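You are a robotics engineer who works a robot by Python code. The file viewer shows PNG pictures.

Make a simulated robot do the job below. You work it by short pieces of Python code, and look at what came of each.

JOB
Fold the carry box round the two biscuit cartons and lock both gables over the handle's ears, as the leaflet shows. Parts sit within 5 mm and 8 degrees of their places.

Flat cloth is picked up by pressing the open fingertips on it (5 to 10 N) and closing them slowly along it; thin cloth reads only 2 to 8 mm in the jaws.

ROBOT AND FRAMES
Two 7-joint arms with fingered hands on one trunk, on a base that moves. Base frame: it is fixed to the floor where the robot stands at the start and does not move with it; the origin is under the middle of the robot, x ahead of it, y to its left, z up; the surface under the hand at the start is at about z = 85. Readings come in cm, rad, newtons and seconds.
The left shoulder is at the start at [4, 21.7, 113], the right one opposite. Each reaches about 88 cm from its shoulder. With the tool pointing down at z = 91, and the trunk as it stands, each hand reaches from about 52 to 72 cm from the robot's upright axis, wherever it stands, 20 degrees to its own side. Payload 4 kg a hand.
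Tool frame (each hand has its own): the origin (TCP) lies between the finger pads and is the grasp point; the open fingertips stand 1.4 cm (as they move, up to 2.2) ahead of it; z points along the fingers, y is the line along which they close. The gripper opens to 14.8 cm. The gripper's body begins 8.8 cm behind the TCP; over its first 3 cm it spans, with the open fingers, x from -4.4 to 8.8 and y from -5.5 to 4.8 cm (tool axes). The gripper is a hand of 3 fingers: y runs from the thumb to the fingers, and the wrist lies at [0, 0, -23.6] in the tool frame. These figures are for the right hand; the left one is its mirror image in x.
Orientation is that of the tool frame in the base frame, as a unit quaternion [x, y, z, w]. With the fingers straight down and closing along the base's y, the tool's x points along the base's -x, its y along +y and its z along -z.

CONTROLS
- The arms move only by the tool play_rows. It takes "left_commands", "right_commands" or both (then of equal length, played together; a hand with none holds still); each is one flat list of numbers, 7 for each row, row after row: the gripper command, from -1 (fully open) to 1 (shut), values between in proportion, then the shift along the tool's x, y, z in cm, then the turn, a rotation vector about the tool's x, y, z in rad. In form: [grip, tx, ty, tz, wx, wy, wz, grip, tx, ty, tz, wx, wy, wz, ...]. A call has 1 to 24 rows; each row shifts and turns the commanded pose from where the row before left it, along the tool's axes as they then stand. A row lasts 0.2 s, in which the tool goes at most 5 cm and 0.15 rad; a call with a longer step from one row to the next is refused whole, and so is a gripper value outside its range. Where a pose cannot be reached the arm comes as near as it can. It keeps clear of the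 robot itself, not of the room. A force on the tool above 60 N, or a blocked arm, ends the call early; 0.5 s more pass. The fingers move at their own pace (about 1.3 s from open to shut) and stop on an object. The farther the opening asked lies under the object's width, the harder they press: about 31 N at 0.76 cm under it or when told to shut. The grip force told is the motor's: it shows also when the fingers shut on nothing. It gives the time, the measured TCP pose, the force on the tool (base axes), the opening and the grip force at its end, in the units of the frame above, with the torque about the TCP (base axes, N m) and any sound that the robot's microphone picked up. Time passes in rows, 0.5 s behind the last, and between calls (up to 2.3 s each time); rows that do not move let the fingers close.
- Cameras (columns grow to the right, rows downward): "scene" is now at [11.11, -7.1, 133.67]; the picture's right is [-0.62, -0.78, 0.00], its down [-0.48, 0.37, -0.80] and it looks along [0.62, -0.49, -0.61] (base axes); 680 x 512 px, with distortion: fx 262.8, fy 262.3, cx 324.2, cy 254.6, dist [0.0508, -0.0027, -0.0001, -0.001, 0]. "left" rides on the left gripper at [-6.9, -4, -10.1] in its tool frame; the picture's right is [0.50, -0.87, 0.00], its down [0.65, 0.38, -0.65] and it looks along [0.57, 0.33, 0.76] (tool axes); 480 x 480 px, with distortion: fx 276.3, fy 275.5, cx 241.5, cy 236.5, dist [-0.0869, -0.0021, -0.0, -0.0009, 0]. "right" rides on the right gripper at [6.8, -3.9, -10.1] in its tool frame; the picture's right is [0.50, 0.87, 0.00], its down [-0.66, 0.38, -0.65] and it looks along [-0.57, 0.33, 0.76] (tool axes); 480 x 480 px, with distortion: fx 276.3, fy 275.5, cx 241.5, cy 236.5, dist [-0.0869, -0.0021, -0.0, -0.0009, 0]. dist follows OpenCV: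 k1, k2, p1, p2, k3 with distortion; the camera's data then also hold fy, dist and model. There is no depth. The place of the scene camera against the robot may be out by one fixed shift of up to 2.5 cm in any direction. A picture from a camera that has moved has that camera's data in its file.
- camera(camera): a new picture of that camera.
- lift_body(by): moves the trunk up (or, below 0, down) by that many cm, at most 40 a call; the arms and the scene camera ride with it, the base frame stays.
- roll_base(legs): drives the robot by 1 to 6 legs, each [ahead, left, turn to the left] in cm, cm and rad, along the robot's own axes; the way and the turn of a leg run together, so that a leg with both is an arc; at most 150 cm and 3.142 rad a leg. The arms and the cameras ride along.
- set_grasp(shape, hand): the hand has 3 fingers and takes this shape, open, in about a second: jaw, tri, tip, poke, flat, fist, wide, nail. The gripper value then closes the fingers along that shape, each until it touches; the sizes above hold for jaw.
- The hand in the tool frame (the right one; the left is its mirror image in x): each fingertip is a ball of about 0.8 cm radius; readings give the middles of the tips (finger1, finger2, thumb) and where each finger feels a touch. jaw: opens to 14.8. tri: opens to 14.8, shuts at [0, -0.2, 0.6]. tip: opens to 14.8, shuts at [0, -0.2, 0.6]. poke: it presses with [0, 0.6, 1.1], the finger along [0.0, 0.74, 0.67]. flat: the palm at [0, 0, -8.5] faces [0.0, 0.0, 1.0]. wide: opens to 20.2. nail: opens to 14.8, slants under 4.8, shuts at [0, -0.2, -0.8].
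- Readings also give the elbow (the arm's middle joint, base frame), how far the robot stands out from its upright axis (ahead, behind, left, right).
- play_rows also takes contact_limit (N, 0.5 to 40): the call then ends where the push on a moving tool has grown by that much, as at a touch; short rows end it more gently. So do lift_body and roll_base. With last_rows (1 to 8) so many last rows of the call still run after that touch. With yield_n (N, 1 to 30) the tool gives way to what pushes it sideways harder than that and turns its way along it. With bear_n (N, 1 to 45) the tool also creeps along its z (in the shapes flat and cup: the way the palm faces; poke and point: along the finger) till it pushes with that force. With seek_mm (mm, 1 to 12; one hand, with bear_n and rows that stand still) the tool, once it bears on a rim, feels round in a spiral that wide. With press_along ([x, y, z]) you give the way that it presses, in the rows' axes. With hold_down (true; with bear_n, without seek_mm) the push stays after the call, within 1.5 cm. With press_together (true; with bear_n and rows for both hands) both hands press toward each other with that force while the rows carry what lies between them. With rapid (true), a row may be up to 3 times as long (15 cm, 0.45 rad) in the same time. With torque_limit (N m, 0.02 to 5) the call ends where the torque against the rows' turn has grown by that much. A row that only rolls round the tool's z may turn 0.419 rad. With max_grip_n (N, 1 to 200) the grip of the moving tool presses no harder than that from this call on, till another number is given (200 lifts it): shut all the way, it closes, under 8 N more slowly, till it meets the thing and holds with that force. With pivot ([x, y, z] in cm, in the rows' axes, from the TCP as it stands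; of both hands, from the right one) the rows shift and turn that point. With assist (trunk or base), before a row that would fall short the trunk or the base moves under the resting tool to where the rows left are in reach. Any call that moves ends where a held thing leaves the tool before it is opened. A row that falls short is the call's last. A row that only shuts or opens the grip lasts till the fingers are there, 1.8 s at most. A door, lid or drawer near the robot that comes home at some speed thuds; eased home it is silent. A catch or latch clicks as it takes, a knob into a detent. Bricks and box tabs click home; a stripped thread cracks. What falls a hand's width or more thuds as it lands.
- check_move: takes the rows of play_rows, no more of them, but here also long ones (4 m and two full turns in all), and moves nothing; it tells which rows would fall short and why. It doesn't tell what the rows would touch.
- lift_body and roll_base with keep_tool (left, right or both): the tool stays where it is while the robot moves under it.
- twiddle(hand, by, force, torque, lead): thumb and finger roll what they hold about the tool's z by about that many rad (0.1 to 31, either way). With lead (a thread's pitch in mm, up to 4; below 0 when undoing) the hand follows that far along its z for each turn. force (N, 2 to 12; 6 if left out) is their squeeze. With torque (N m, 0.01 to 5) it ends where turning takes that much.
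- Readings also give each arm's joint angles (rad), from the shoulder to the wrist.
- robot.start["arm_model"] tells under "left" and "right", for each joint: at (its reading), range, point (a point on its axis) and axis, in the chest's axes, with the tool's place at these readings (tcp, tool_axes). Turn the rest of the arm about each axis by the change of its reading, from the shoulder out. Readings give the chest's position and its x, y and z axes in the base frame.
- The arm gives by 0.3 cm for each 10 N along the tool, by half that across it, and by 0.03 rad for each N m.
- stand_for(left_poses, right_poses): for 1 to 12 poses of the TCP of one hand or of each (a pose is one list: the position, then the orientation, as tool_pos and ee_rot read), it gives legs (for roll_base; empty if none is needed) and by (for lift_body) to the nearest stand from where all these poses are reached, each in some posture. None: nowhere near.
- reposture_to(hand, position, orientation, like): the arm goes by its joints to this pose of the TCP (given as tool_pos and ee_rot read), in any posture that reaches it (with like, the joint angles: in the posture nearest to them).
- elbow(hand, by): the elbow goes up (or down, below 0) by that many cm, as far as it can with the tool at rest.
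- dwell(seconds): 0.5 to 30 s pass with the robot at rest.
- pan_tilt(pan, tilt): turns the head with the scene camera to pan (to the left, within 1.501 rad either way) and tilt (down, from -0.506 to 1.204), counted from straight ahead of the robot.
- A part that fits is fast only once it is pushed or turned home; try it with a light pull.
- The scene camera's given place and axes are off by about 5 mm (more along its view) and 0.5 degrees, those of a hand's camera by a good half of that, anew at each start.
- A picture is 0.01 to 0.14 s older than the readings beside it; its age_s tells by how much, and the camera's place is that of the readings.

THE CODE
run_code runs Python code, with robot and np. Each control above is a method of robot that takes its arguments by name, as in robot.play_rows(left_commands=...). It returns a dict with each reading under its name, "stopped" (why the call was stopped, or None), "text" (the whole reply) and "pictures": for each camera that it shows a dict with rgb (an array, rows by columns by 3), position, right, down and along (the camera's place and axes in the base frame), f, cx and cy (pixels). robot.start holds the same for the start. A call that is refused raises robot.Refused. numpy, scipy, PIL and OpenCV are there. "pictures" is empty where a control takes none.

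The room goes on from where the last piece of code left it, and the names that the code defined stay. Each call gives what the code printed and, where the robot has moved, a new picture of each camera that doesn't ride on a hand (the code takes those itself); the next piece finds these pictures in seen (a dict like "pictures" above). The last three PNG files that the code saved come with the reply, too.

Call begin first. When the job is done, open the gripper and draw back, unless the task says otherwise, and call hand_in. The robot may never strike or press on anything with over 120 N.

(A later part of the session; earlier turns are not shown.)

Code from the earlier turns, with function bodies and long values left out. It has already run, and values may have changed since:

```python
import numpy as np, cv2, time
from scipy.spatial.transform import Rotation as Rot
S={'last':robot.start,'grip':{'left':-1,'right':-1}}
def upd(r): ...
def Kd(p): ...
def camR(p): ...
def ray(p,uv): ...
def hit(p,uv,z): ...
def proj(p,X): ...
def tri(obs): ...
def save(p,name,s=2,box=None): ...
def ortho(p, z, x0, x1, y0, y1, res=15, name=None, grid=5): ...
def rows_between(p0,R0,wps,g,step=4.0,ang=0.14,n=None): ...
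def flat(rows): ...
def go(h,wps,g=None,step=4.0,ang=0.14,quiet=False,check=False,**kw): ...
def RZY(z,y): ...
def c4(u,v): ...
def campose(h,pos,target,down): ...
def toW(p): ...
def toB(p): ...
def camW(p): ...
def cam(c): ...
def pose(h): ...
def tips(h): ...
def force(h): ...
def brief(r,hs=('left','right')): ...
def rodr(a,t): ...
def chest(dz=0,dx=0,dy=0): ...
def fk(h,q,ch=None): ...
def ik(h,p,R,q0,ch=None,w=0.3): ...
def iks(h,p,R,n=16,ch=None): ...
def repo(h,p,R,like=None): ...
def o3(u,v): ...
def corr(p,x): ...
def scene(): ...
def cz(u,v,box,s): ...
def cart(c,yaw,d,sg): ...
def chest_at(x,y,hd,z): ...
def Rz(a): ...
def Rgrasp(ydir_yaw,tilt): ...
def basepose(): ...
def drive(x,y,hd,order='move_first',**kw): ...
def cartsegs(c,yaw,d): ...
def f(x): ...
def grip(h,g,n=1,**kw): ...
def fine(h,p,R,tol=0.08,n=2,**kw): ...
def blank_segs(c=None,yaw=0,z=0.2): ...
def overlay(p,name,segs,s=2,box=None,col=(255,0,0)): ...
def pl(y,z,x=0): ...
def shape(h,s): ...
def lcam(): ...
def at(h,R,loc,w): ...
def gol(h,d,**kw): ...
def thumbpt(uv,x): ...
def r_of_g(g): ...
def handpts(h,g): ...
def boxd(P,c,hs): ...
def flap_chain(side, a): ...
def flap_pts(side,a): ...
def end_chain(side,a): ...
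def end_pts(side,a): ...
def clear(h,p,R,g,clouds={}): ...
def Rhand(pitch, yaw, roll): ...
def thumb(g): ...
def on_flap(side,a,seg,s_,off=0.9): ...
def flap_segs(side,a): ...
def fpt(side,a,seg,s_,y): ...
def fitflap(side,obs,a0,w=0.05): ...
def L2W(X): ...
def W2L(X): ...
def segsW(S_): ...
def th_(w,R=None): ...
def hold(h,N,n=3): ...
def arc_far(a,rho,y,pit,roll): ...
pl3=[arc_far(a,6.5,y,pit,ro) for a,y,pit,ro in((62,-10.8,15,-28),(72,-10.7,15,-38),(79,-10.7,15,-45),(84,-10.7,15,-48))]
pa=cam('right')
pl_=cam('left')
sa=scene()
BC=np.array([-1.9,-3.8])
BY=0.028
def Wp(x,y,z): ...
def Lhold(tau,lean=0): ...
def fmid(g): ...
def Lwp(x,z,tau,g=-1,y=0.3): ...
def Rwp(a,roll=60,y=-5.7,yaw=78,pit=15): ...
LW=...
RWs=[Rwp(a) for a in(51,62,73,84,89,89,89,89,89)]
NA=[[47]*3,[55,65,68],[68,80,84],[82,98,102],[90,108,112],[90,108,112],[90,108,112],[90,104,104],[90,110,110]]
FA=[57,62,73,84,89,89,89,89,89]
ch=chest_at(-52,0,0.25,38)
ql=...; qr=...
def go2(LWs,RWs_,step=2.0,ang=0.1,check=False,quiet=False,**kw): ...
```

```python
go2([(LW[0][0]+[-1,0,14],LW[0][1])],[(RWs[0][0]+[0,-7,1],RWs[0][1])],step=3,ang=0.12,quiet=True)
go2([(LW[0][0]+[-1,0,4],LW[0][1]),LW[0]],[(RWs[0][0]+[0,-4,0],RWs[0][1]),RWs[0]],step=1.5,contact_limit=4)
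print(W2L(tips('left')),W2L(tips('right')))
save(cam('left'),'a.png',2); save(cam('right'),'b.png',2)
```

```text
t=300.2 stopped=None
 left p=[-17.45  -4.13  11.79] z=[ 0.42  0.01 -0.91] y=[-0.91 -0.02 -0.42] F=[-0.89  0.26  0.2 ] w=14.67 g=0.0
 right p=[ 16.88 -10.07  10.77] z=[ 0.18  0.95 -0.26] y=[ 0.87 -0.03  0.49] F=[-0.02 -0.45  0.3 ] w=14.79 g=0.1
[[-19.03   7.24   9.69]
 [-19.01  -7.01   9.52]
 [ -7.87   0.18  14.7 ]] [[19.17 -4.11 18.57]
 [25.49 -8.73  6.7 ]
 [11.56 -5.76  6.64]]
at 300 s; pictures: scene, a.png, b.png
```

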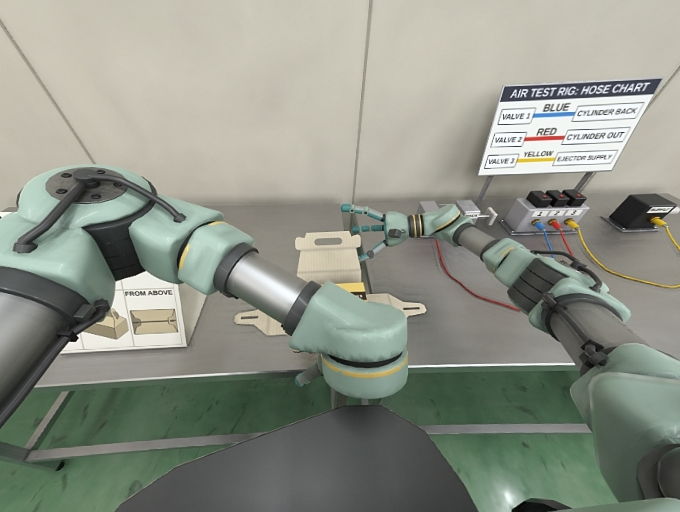

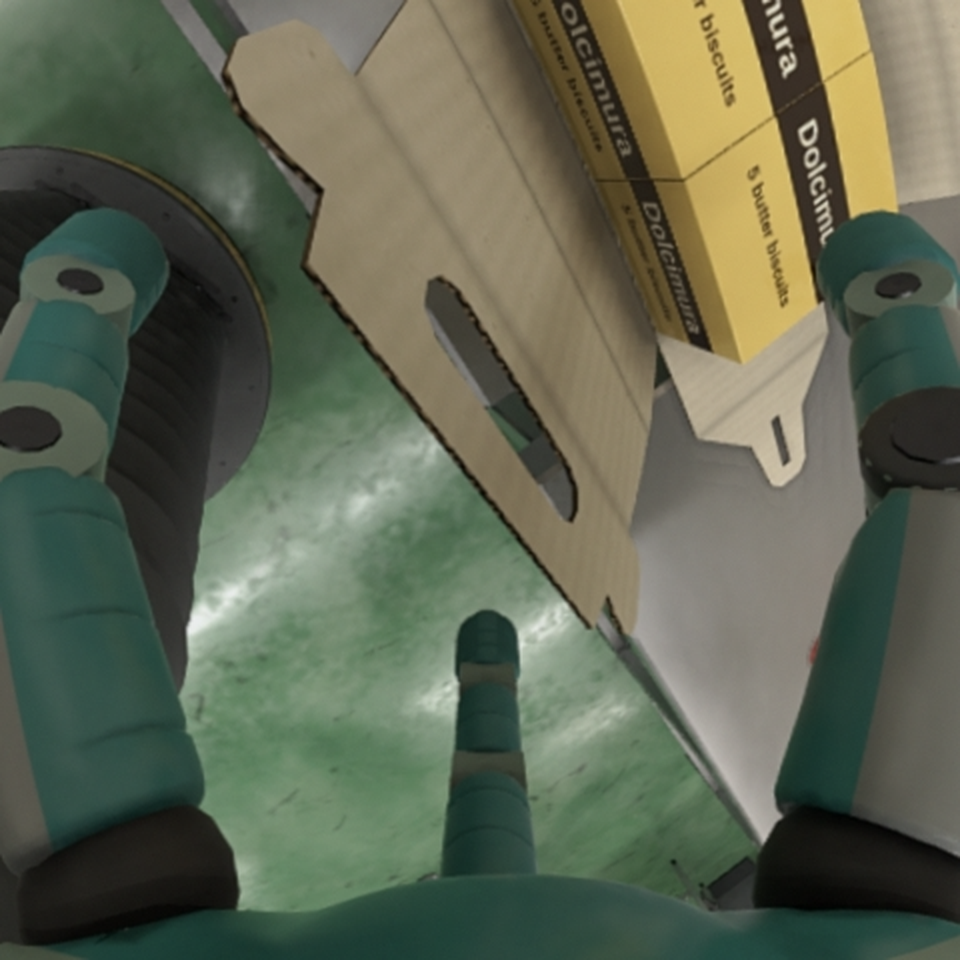

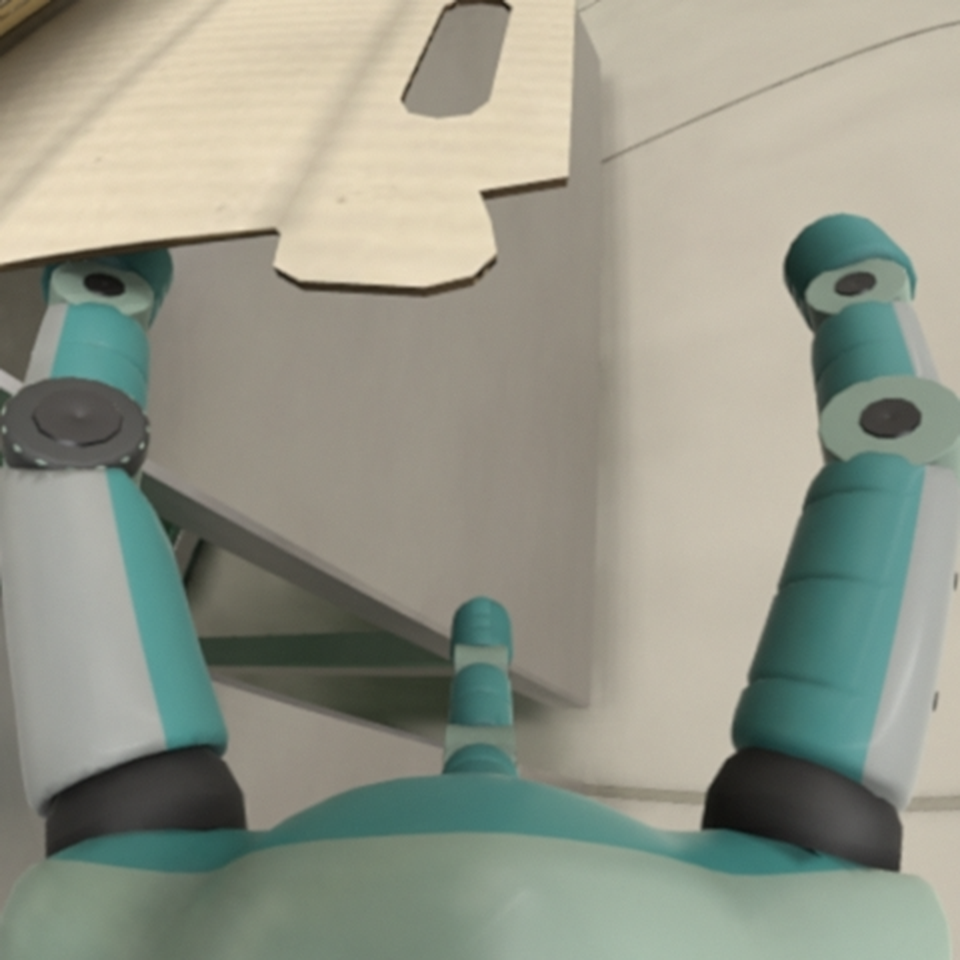

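```python
go2(LW[1:3],RWs[1:3],step=1.0,contact_limit=5)
print(W2L(tips('left')),W2L(tips('right')))
save(cam('left'),'a.png',2); save(cam('right'),'b.png',2)
```

```text
t=305.1 stopped=None
 left p=[-8.94 -3.57 16.34] z=[ 0.43  0.01 -0.9 ] y=[-0.9  -0.02 -0.43] F=[0.36 0.17 0.  ] w=14.69 g=0.2
 right p=[13.92 -9.97 12.52] z=[ 0.18  0.95 -0.26] y=[ 0.87 -0.03  0.49] F=[ 0.4  -0.15 -0.3 ] w=14.69 g=0.0
  right_touch: [None, None, [0.6, -8.64, -1.7]]
[[-10.48   7.56  14.18]
 [-10.56  -6.69  14.2 ]
 [  0.63   0.5   19.3 ]] [[16.21 -3.92 20.32]
 [22.54 -8.55  8.45]
 [ 8.61 -5.58  8.39]]
at 305 s; pictures: scene, a.png, b.png
```

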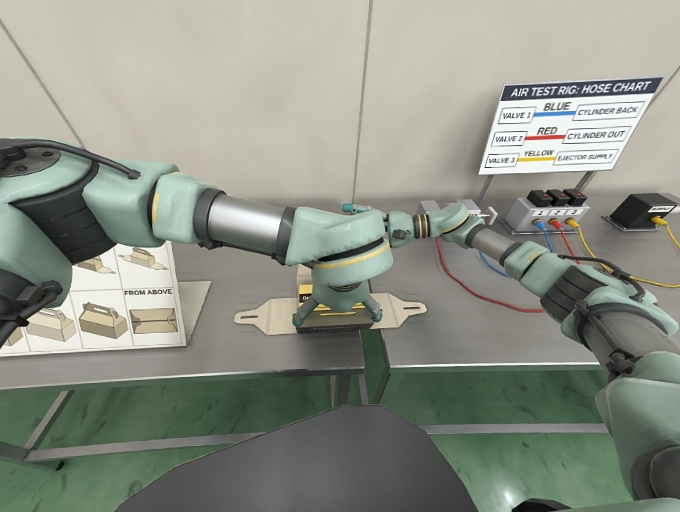

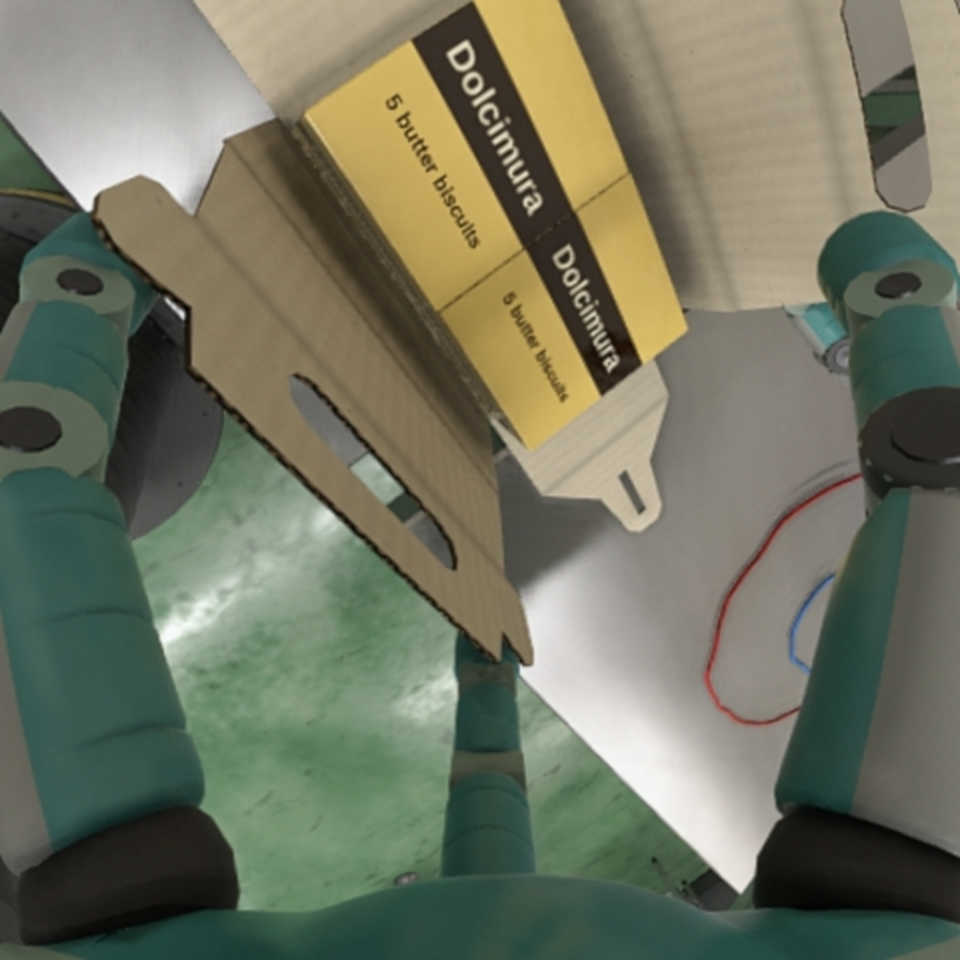

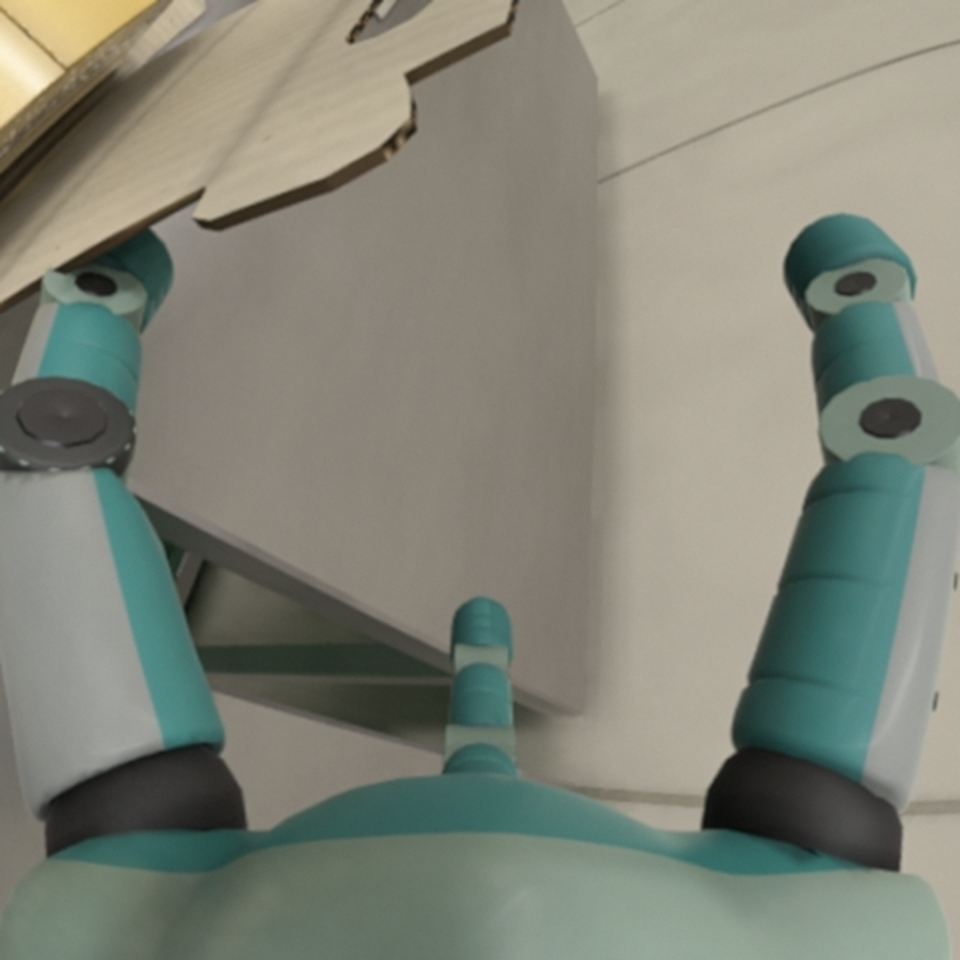

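```python
go2(LW[3:5],RWs[3:5],step=1.0,contact_limit=5)
print(W2L(tips('left')),W2L(tips('right')))
pl_=cam('left'); overlay(pl_,'a.png',segsW(flap_segs(1,[89,93,93])+flap_segs(-1,[88,106,110])),2); save(cam('right'),'b.png',2)
```

```text
t=308.4 stopped=None
 left p=[-2.15 -3.65 16.56] z=[ 0.42  0.01 -0.91] y=[-0.91 -0.02 -0.42] F=[-1.31  0.94  1.3 ] w=14.80 g=0.1
 right p=[ 11.25 -10.08  13.25] z=[ 0.17  0.95 -0.26] y=[ 0.88 -0.03  0.48] F=[ 0.89 -0.26 -0.8 ] w=14.71 g=0.0
  left_touch: [[-7.06, 3.54, 1.13], [7.23, 3.63, 1.09], None]
  right_touch: [None, None, [0.28, -8.72, -1.56]]
[[-3.75  7.25 14.24]
 [-3.85 -7.05 14.26]
 [ 7.43  0.22 19.48]] [[13.61 -3.96 21.04]
 [19.82 -8.59  9.12]
 [ 5.89 -5.61  9.19]]
at 308 s; pictures: scene, a.png, b.png
```

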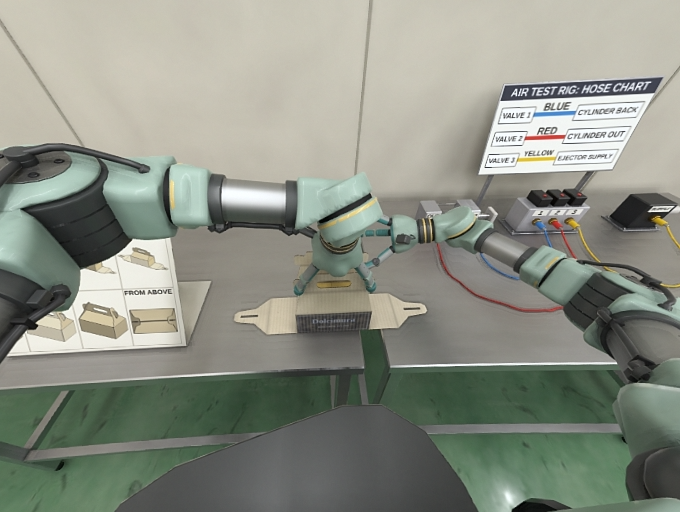

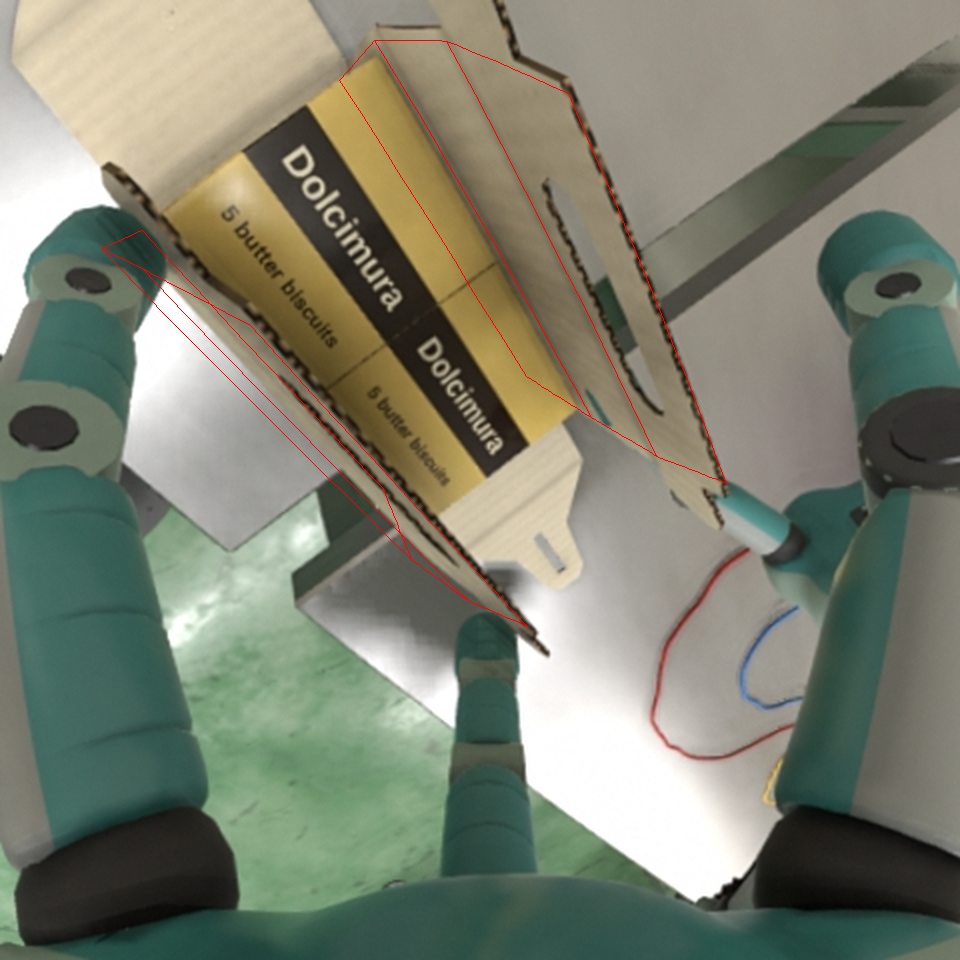

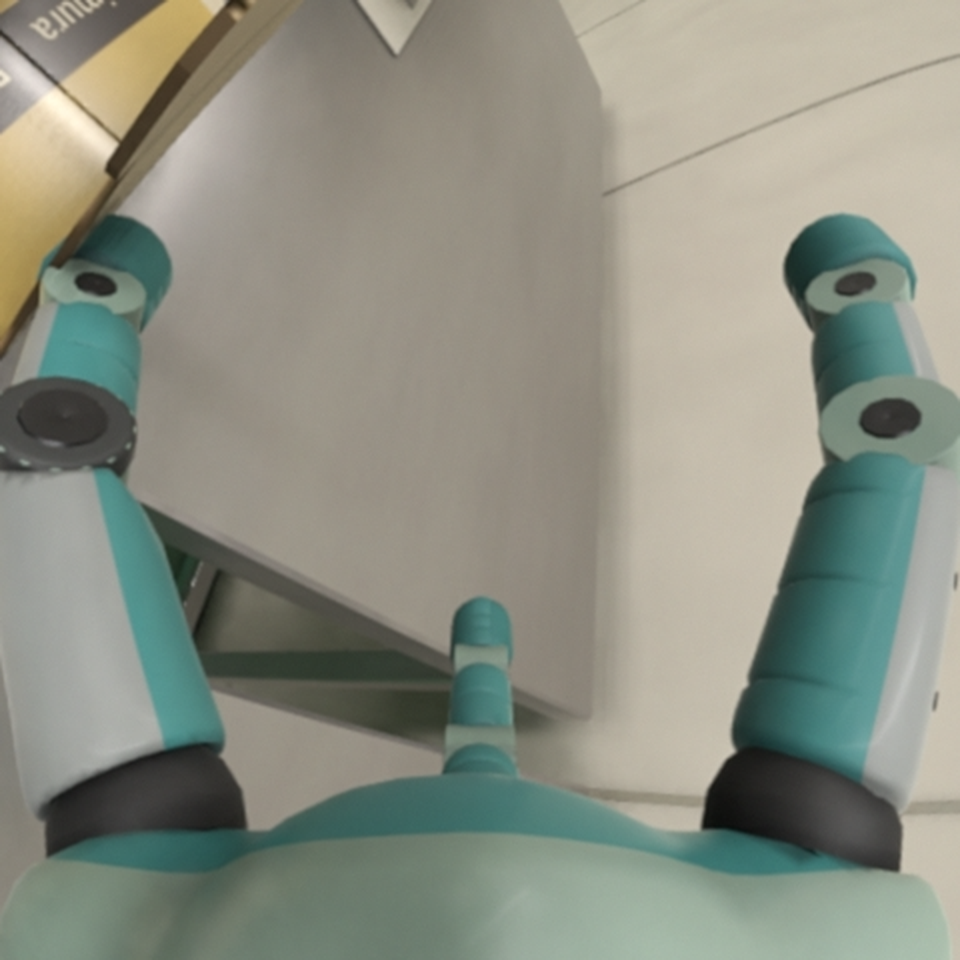

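```python
go2(LW[5:8],RWs[5:8],step=1.0,ang=0.08,contact_limit=5)
print(W2L(tips('left')))
go2([Lwp(-4.4,12.2,0,-0.7)],[RWs[8]],step=1.0,contact_limit=5,quiet=True)
p0,R0=pose('right')
go('right',[(p0+[2.5,0,0],R0),(p0+[3,-7,0],R0)],step=1.2,quiet=True)
go('right',[([-1.0,-22,12],Rhand(15,90,-30))],ang=0.12)
print(W2L(tips('left')))
save(cam('left'),'a.png',2); save(cam('right'),'b.png',2)
```

```text
t=310.7 stopped=None
 left p=[-2.48 -3.47 14.44] z=[ 0.  0. -1.] y=[-1.   -0.04 -0.  ] F=[-0.89  0.03 -0.7 ] w=12.70 g=0.1
 right p=[ 11.43 -10.16  13.27] z=[ 0.17  0.95 -0.26] y=[ 0.87 -0.03  0.49] F=[-0.01 -0.22 -0.3 ] w=14.70 g=0.1
  left_touch: [None, [6.02, 2.9, 0.77], None]
  right_touch: [None, None, [0.38, -8.69, -1.51]]
[[-4.    6.2  13.82]
 [-4.1  -5.74 13.78]
 [ 6.6   0.43 13.86]]
t=317.7 stopped=None
 right p=[ -1.19 -21.87  11.89] z=[-0.    0.97 -0.26] y=[-0.5   0.22  0.84] F=[ 0.67 -0.02 -0.4 ] w=14.72 g=0.0
  left_touch: [None, [6.06, 2.86, 0.62], None]
[[-4.46  6.45 12.25]
 [-4.57 -5.74 12.3 ]
 [ 6.23  0.38 12.27]]
at 318 s; pictures: scene, a.png, b.png
```

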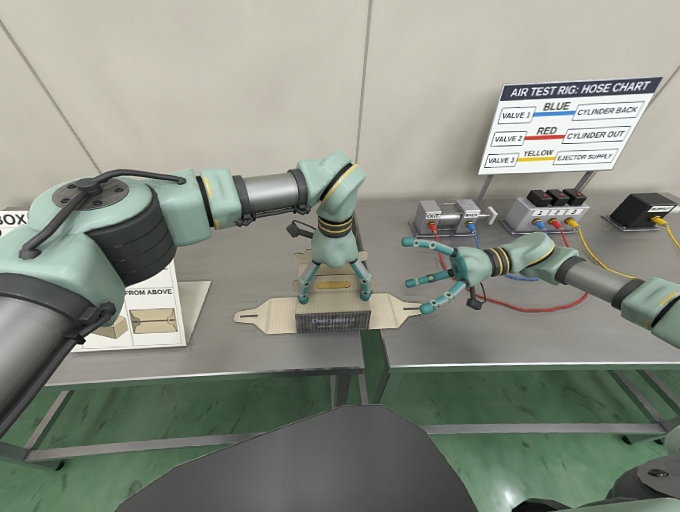

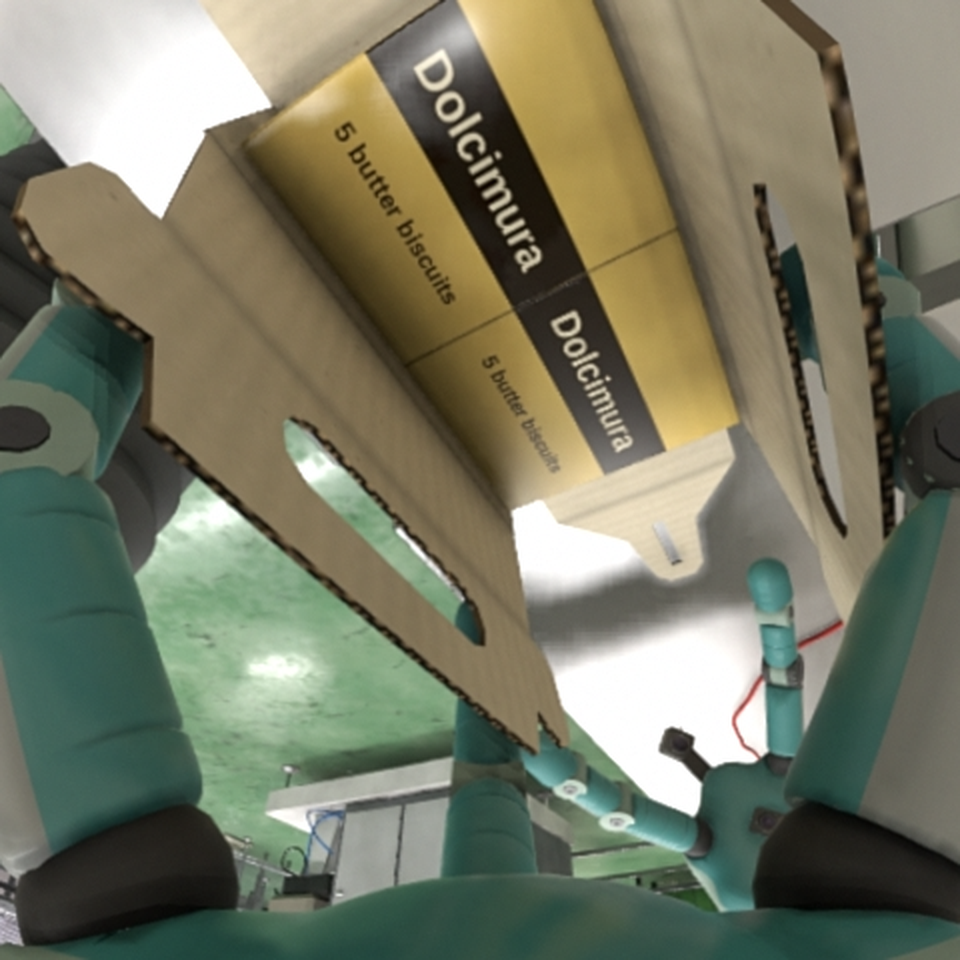

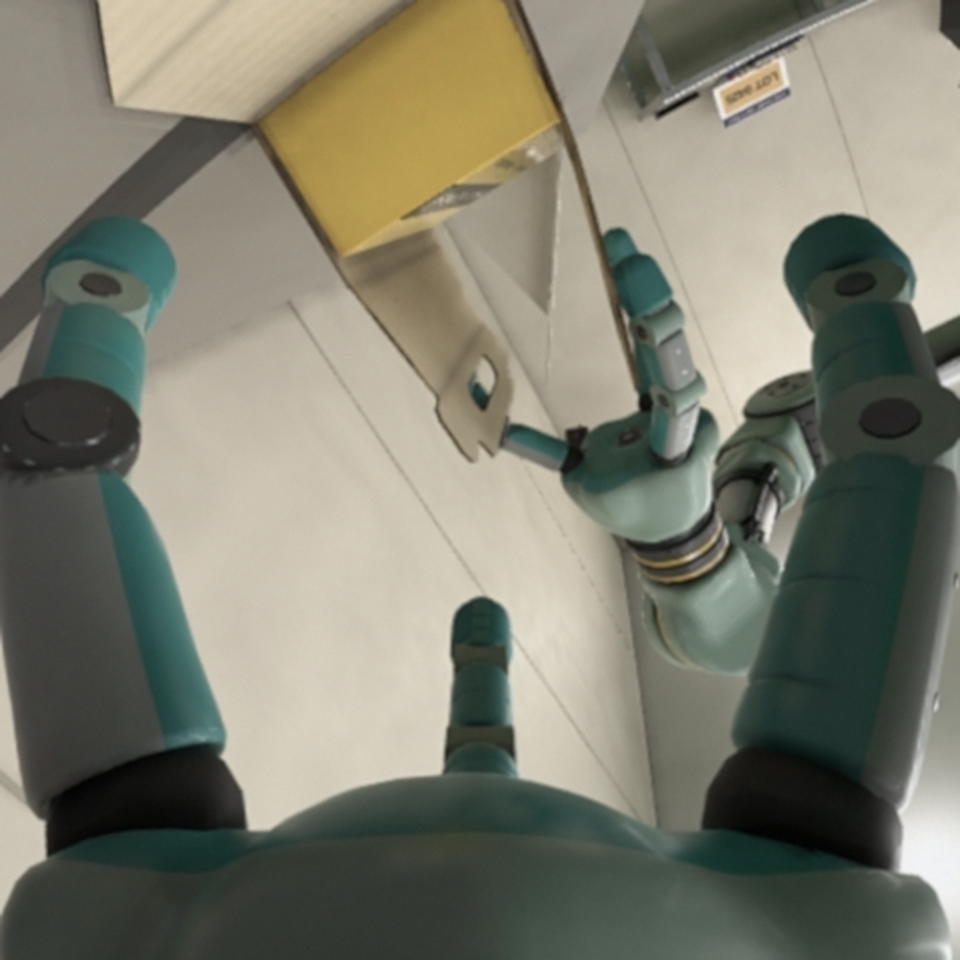

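```python
def Lc(g,z,xc=0.1,y=0.3): return Lwp(xc-0.75*r_of_g(g),z,0,g,y)
def goL(wps,**kw):
    p,R=pose('right'); return go2(wps,[(p,R,S['grip']['right'])]*len(wps),**kw)
def gog(h,wps,n=3,**kw):
    p,R=pose(h); g=S['grip'][h]; rows=[]
    for w in wps:
        a=rows_between(p,R,[w],g,n=n)
        for i,row in enumerate(a): row[0]=g+(w[2]-g)*(i+1)/n
        rows+=a; p,R,g=np.array(w[0],float),w[1],w[2]
    r=upd(robot.play_rows(**{h+'_commands':flat(rows)},**kw)); S['grip'][h]=g; brief(r,(h,)); return r
gog('left',[Lc(-0.4,11.6,0.4),Lc(0,11.2)],n=5,max_grip_n=30); print(W2L(tips('left')))
save(cam('right'),'a.png',3,(100,0,400,300))
gog('left',[Lc(0.4,10.9)],n=6); print(W2L(tips('left')))
save(cam('left'),'c.png',2); save(cam('right'),'b.png',3,(100,0,400,300))
```

```text
t=320.7 stopped=None
 left p=[-2.81 -3.65 11.78] z=[ 0.  0. -1.] y=[-1.   -0.03 -0.  ] F=[-0.11 -0.49  0.2 ] w=8.88 g=27.2
  left_touch: [[-4.22, 1.84, 0.96], [4.24, 1.95, 0.94], [-0.01, -5.42, 0.85]]
[[-3.33  4.41 11.26]
 [-3.34 -3.96 11.21]
 [ 5.25  0.21 11.21]]
t=323.2 stopped=None
 left p=[-2.47 -3.41 11.71] z=[ 0.  0. -1.] y=[-1.   -0.03 -0.  ] F=[ 2.53 -0.49  5.1 ] w=3.73 g=3.7
  left_touch: [None, None, [0.06, -4.01, 0.77]]
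[[-0.5   0.94 11.28]
 [-0.53 -0.07 11.32]
 [ 3.94  0.38 11.21]]
at 323 s; pictures: scene, a.png, c.png, b.png
```

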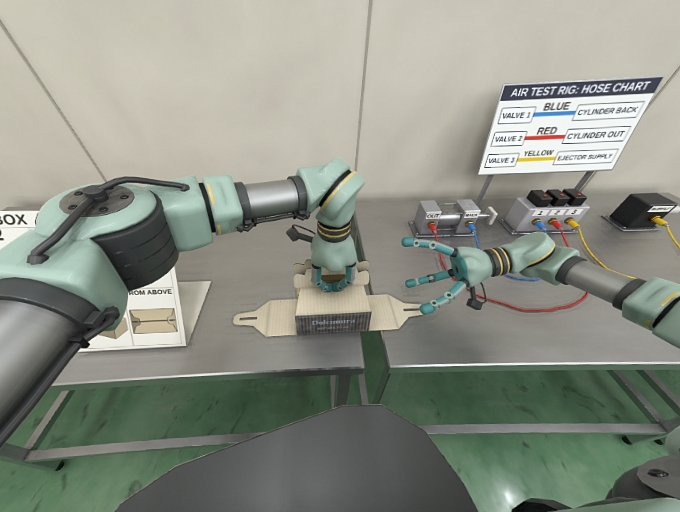

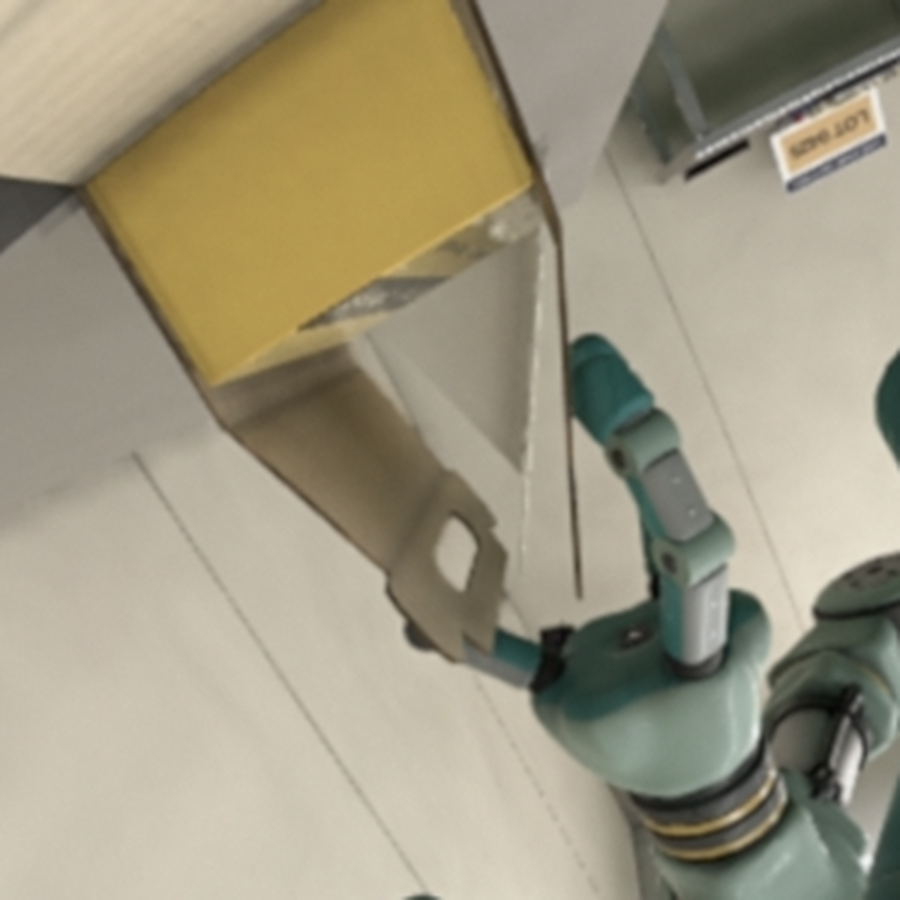

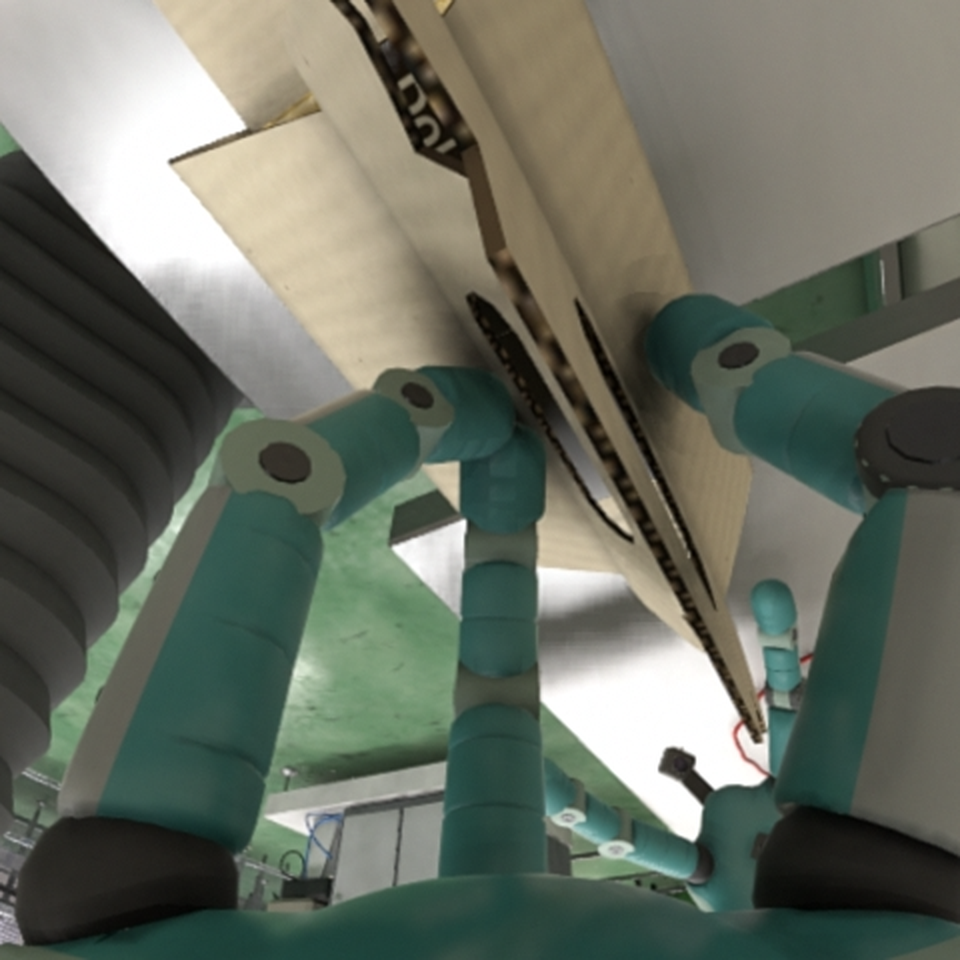

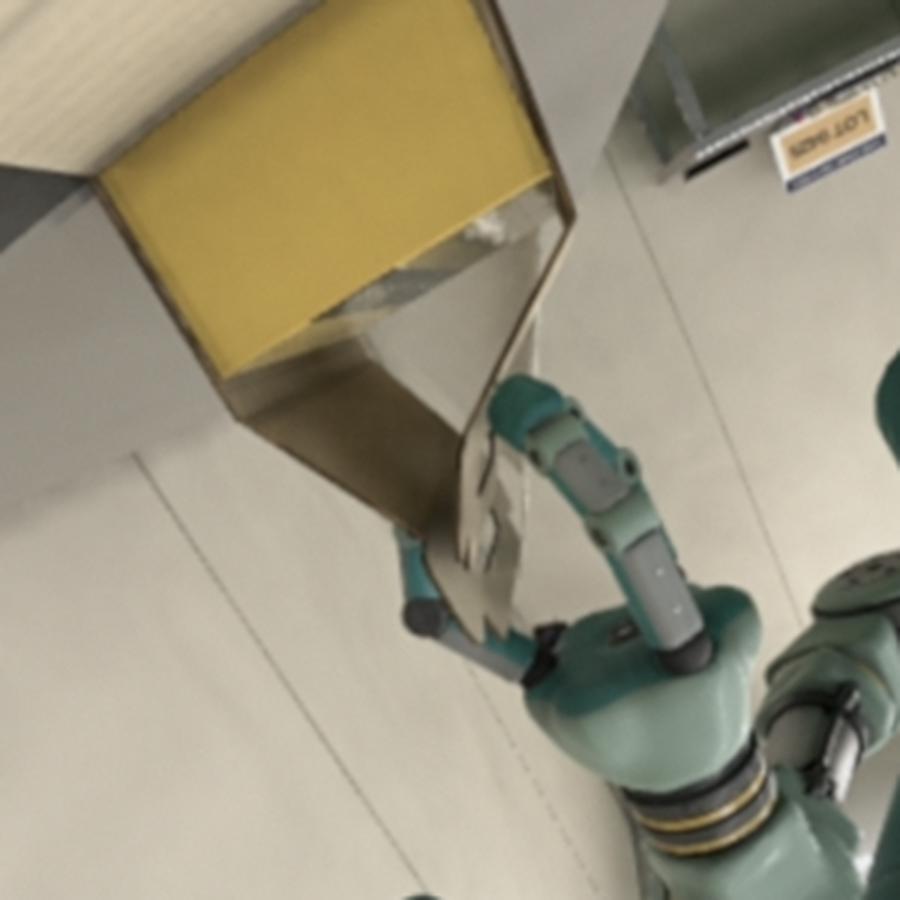

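```python
p0,R0=pose('left')
gog('left',[(p0+[-0.3,0,-0.3],R0,0.7)],n=6); print(W2L(tips('left')))
save(cam('right'),'a.png',3,(100,0,400,300))
p0,R0=pose('left')
gog('left',[(p0+[-0.2,0,-0.3],R0,1.0)],n=6); r=grip('left',1,4); brief(r,('left',)); print(W2L(tips('left')))
save(cam('left'),'c.png',2); save(cam('right'),'b.png',3,(100,0,400,300))
```

```text
t=325.1 stopped=None
 left p=[-2.84 -3.33 11.64] z=[-0.   -0.01 -1.  ] y=[-1.   -0.03  0.  ] F=[1.88 1.19 7.1 ] w=3.78 g=5.2
  left_touch: [None, None, [0.02, -3.82, 0.77]]
[[-1.2   1.13 11.24]
 [-1.13 -0.06 11.26]
 [ 3.36  0.42 11.  ]]
t=326.5 stopped=None
 left p=[-2.99 -3.43 11.51] z=[-0. -0. -1.] y=[-1.   -0.03  0.  ] F=[1.74 1.24 8.6 ] w=3.75 g=4.5
  left_touch: [[-0.36, 0.04, 0.96], None, [0.02, -3.65, 0.8]]
t=327.4 stopped=None
 left p=[-3.05 -3.36 11.35] z=[ 0.   -0.01 -1.  ] y=[-1.   -0.03 -0.  ] F=[1.44 0.22 8.6 ] w=3.75 g=5.1
  left_mean force: [1.86, -0.69, 8.31]
  left_touch: [None, None, [0.03, -3.7, 0.84]]
  right_mean force: [0.07, -0.21, 0.08]
[[-1.41  1.11 10.95]
 [-1.34 -0.08 10.97]
 [ 3.02  0.43 10.83]]
at 327 s; pictures: scene, a.png, c.png, b.png
```

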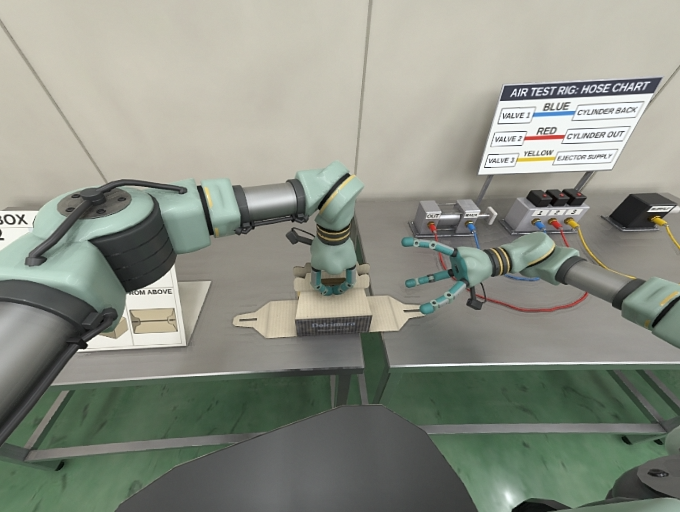

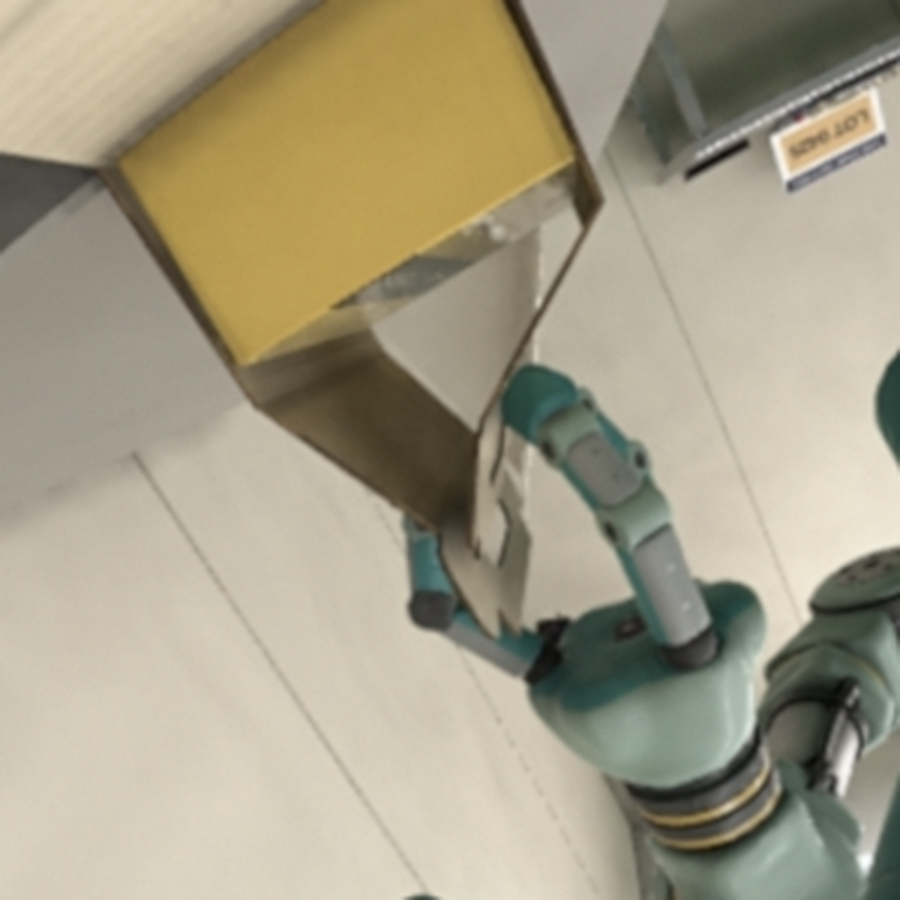

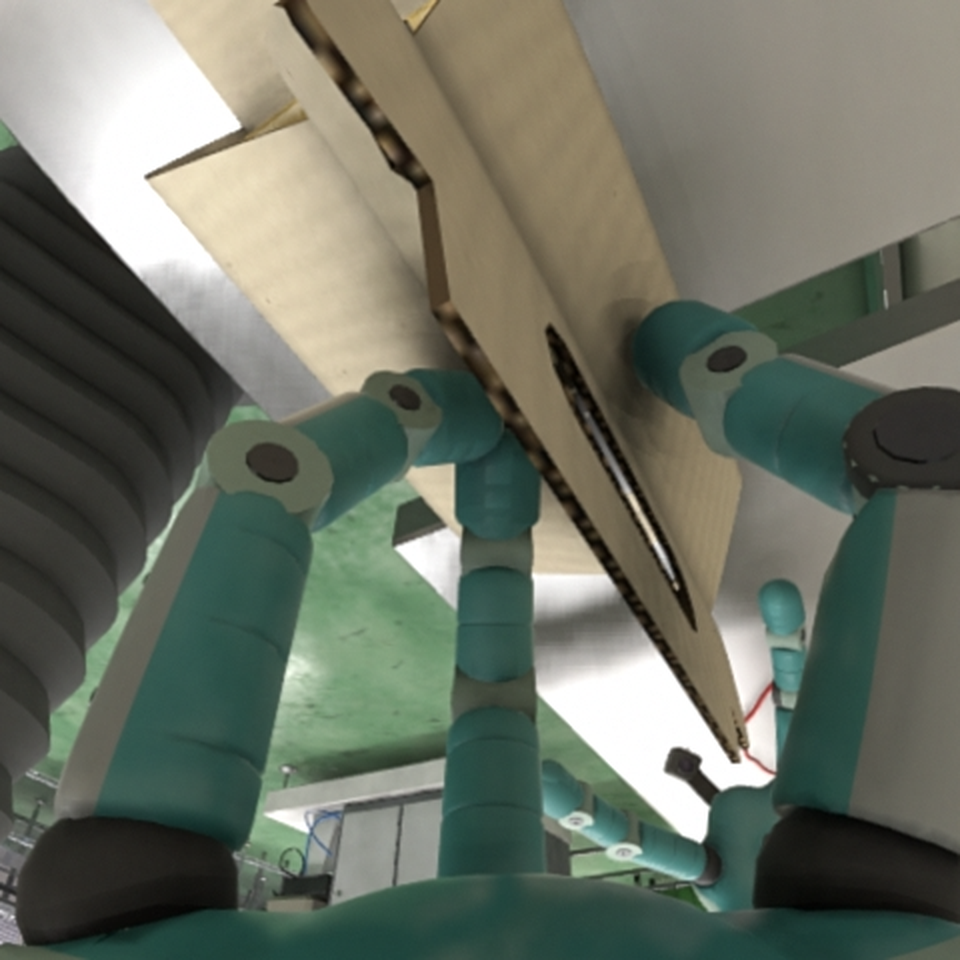

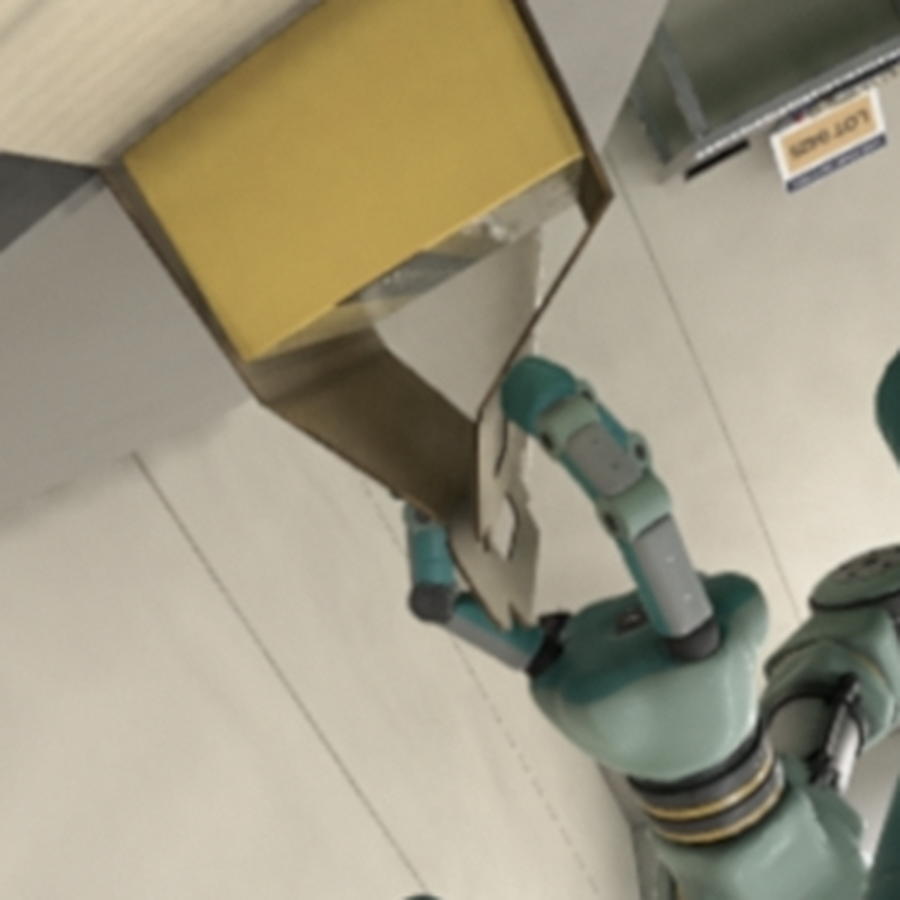

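```python
p0,R0=pose('left')
gog('left',[(p0+[0.3,0,0.4],R0,0.3)],n=5,max_grip_n=200); r=grip('left',0.3,3); brief(r,('left',)); print(W2L(tips('left')),r['left_fingertips'])
save(cam('left'),'c.png',2); save(cam('right'),'b.png',3,(100,0,400,300))
```

```text
t=329.0 stopped=None
 left p=[-2.93 -3.39 11.5 ] z=[-0. -0. -1.] y=[-1.   -0.03  0.  ] F=[1.8  0.38 2.5 ] w=5.92 g=4.4
  left_touch: [[-3.8, 1.65, 1.52], [3.77, 1.69, 1.55], [0.05, -2.91, 0.87]]
t=330.2 stopped=None
 left p=[-2.9  -3.38 11.51] z=[-0.   -0.01 -1.  ] y=[-1.   -0.03  0.  ] F=[ 1.16 -0.13  3.1 ] w=4.64 g=1.8
  left_mean force: [1.53, -0.42, 3.16]
  left_touch: [[-2.35, 0.89, 1.36], [2.47, 0.97, 1.39], [0.03, -2.63, 0.88]]
  right_mean force: [-0.05, 0.11, 0.16]
[[-2.37  2.73 11.05]
 [-2.5  -1.96 11.17]
 [ 2.2   0.46 10.86]] [[-2.28, 1.38, 0.45], [2.41, 1.51, 0.36], [-0.02, -3.19, 0.64]]
at 330 s; pictures: scene, c.png, b.png
```

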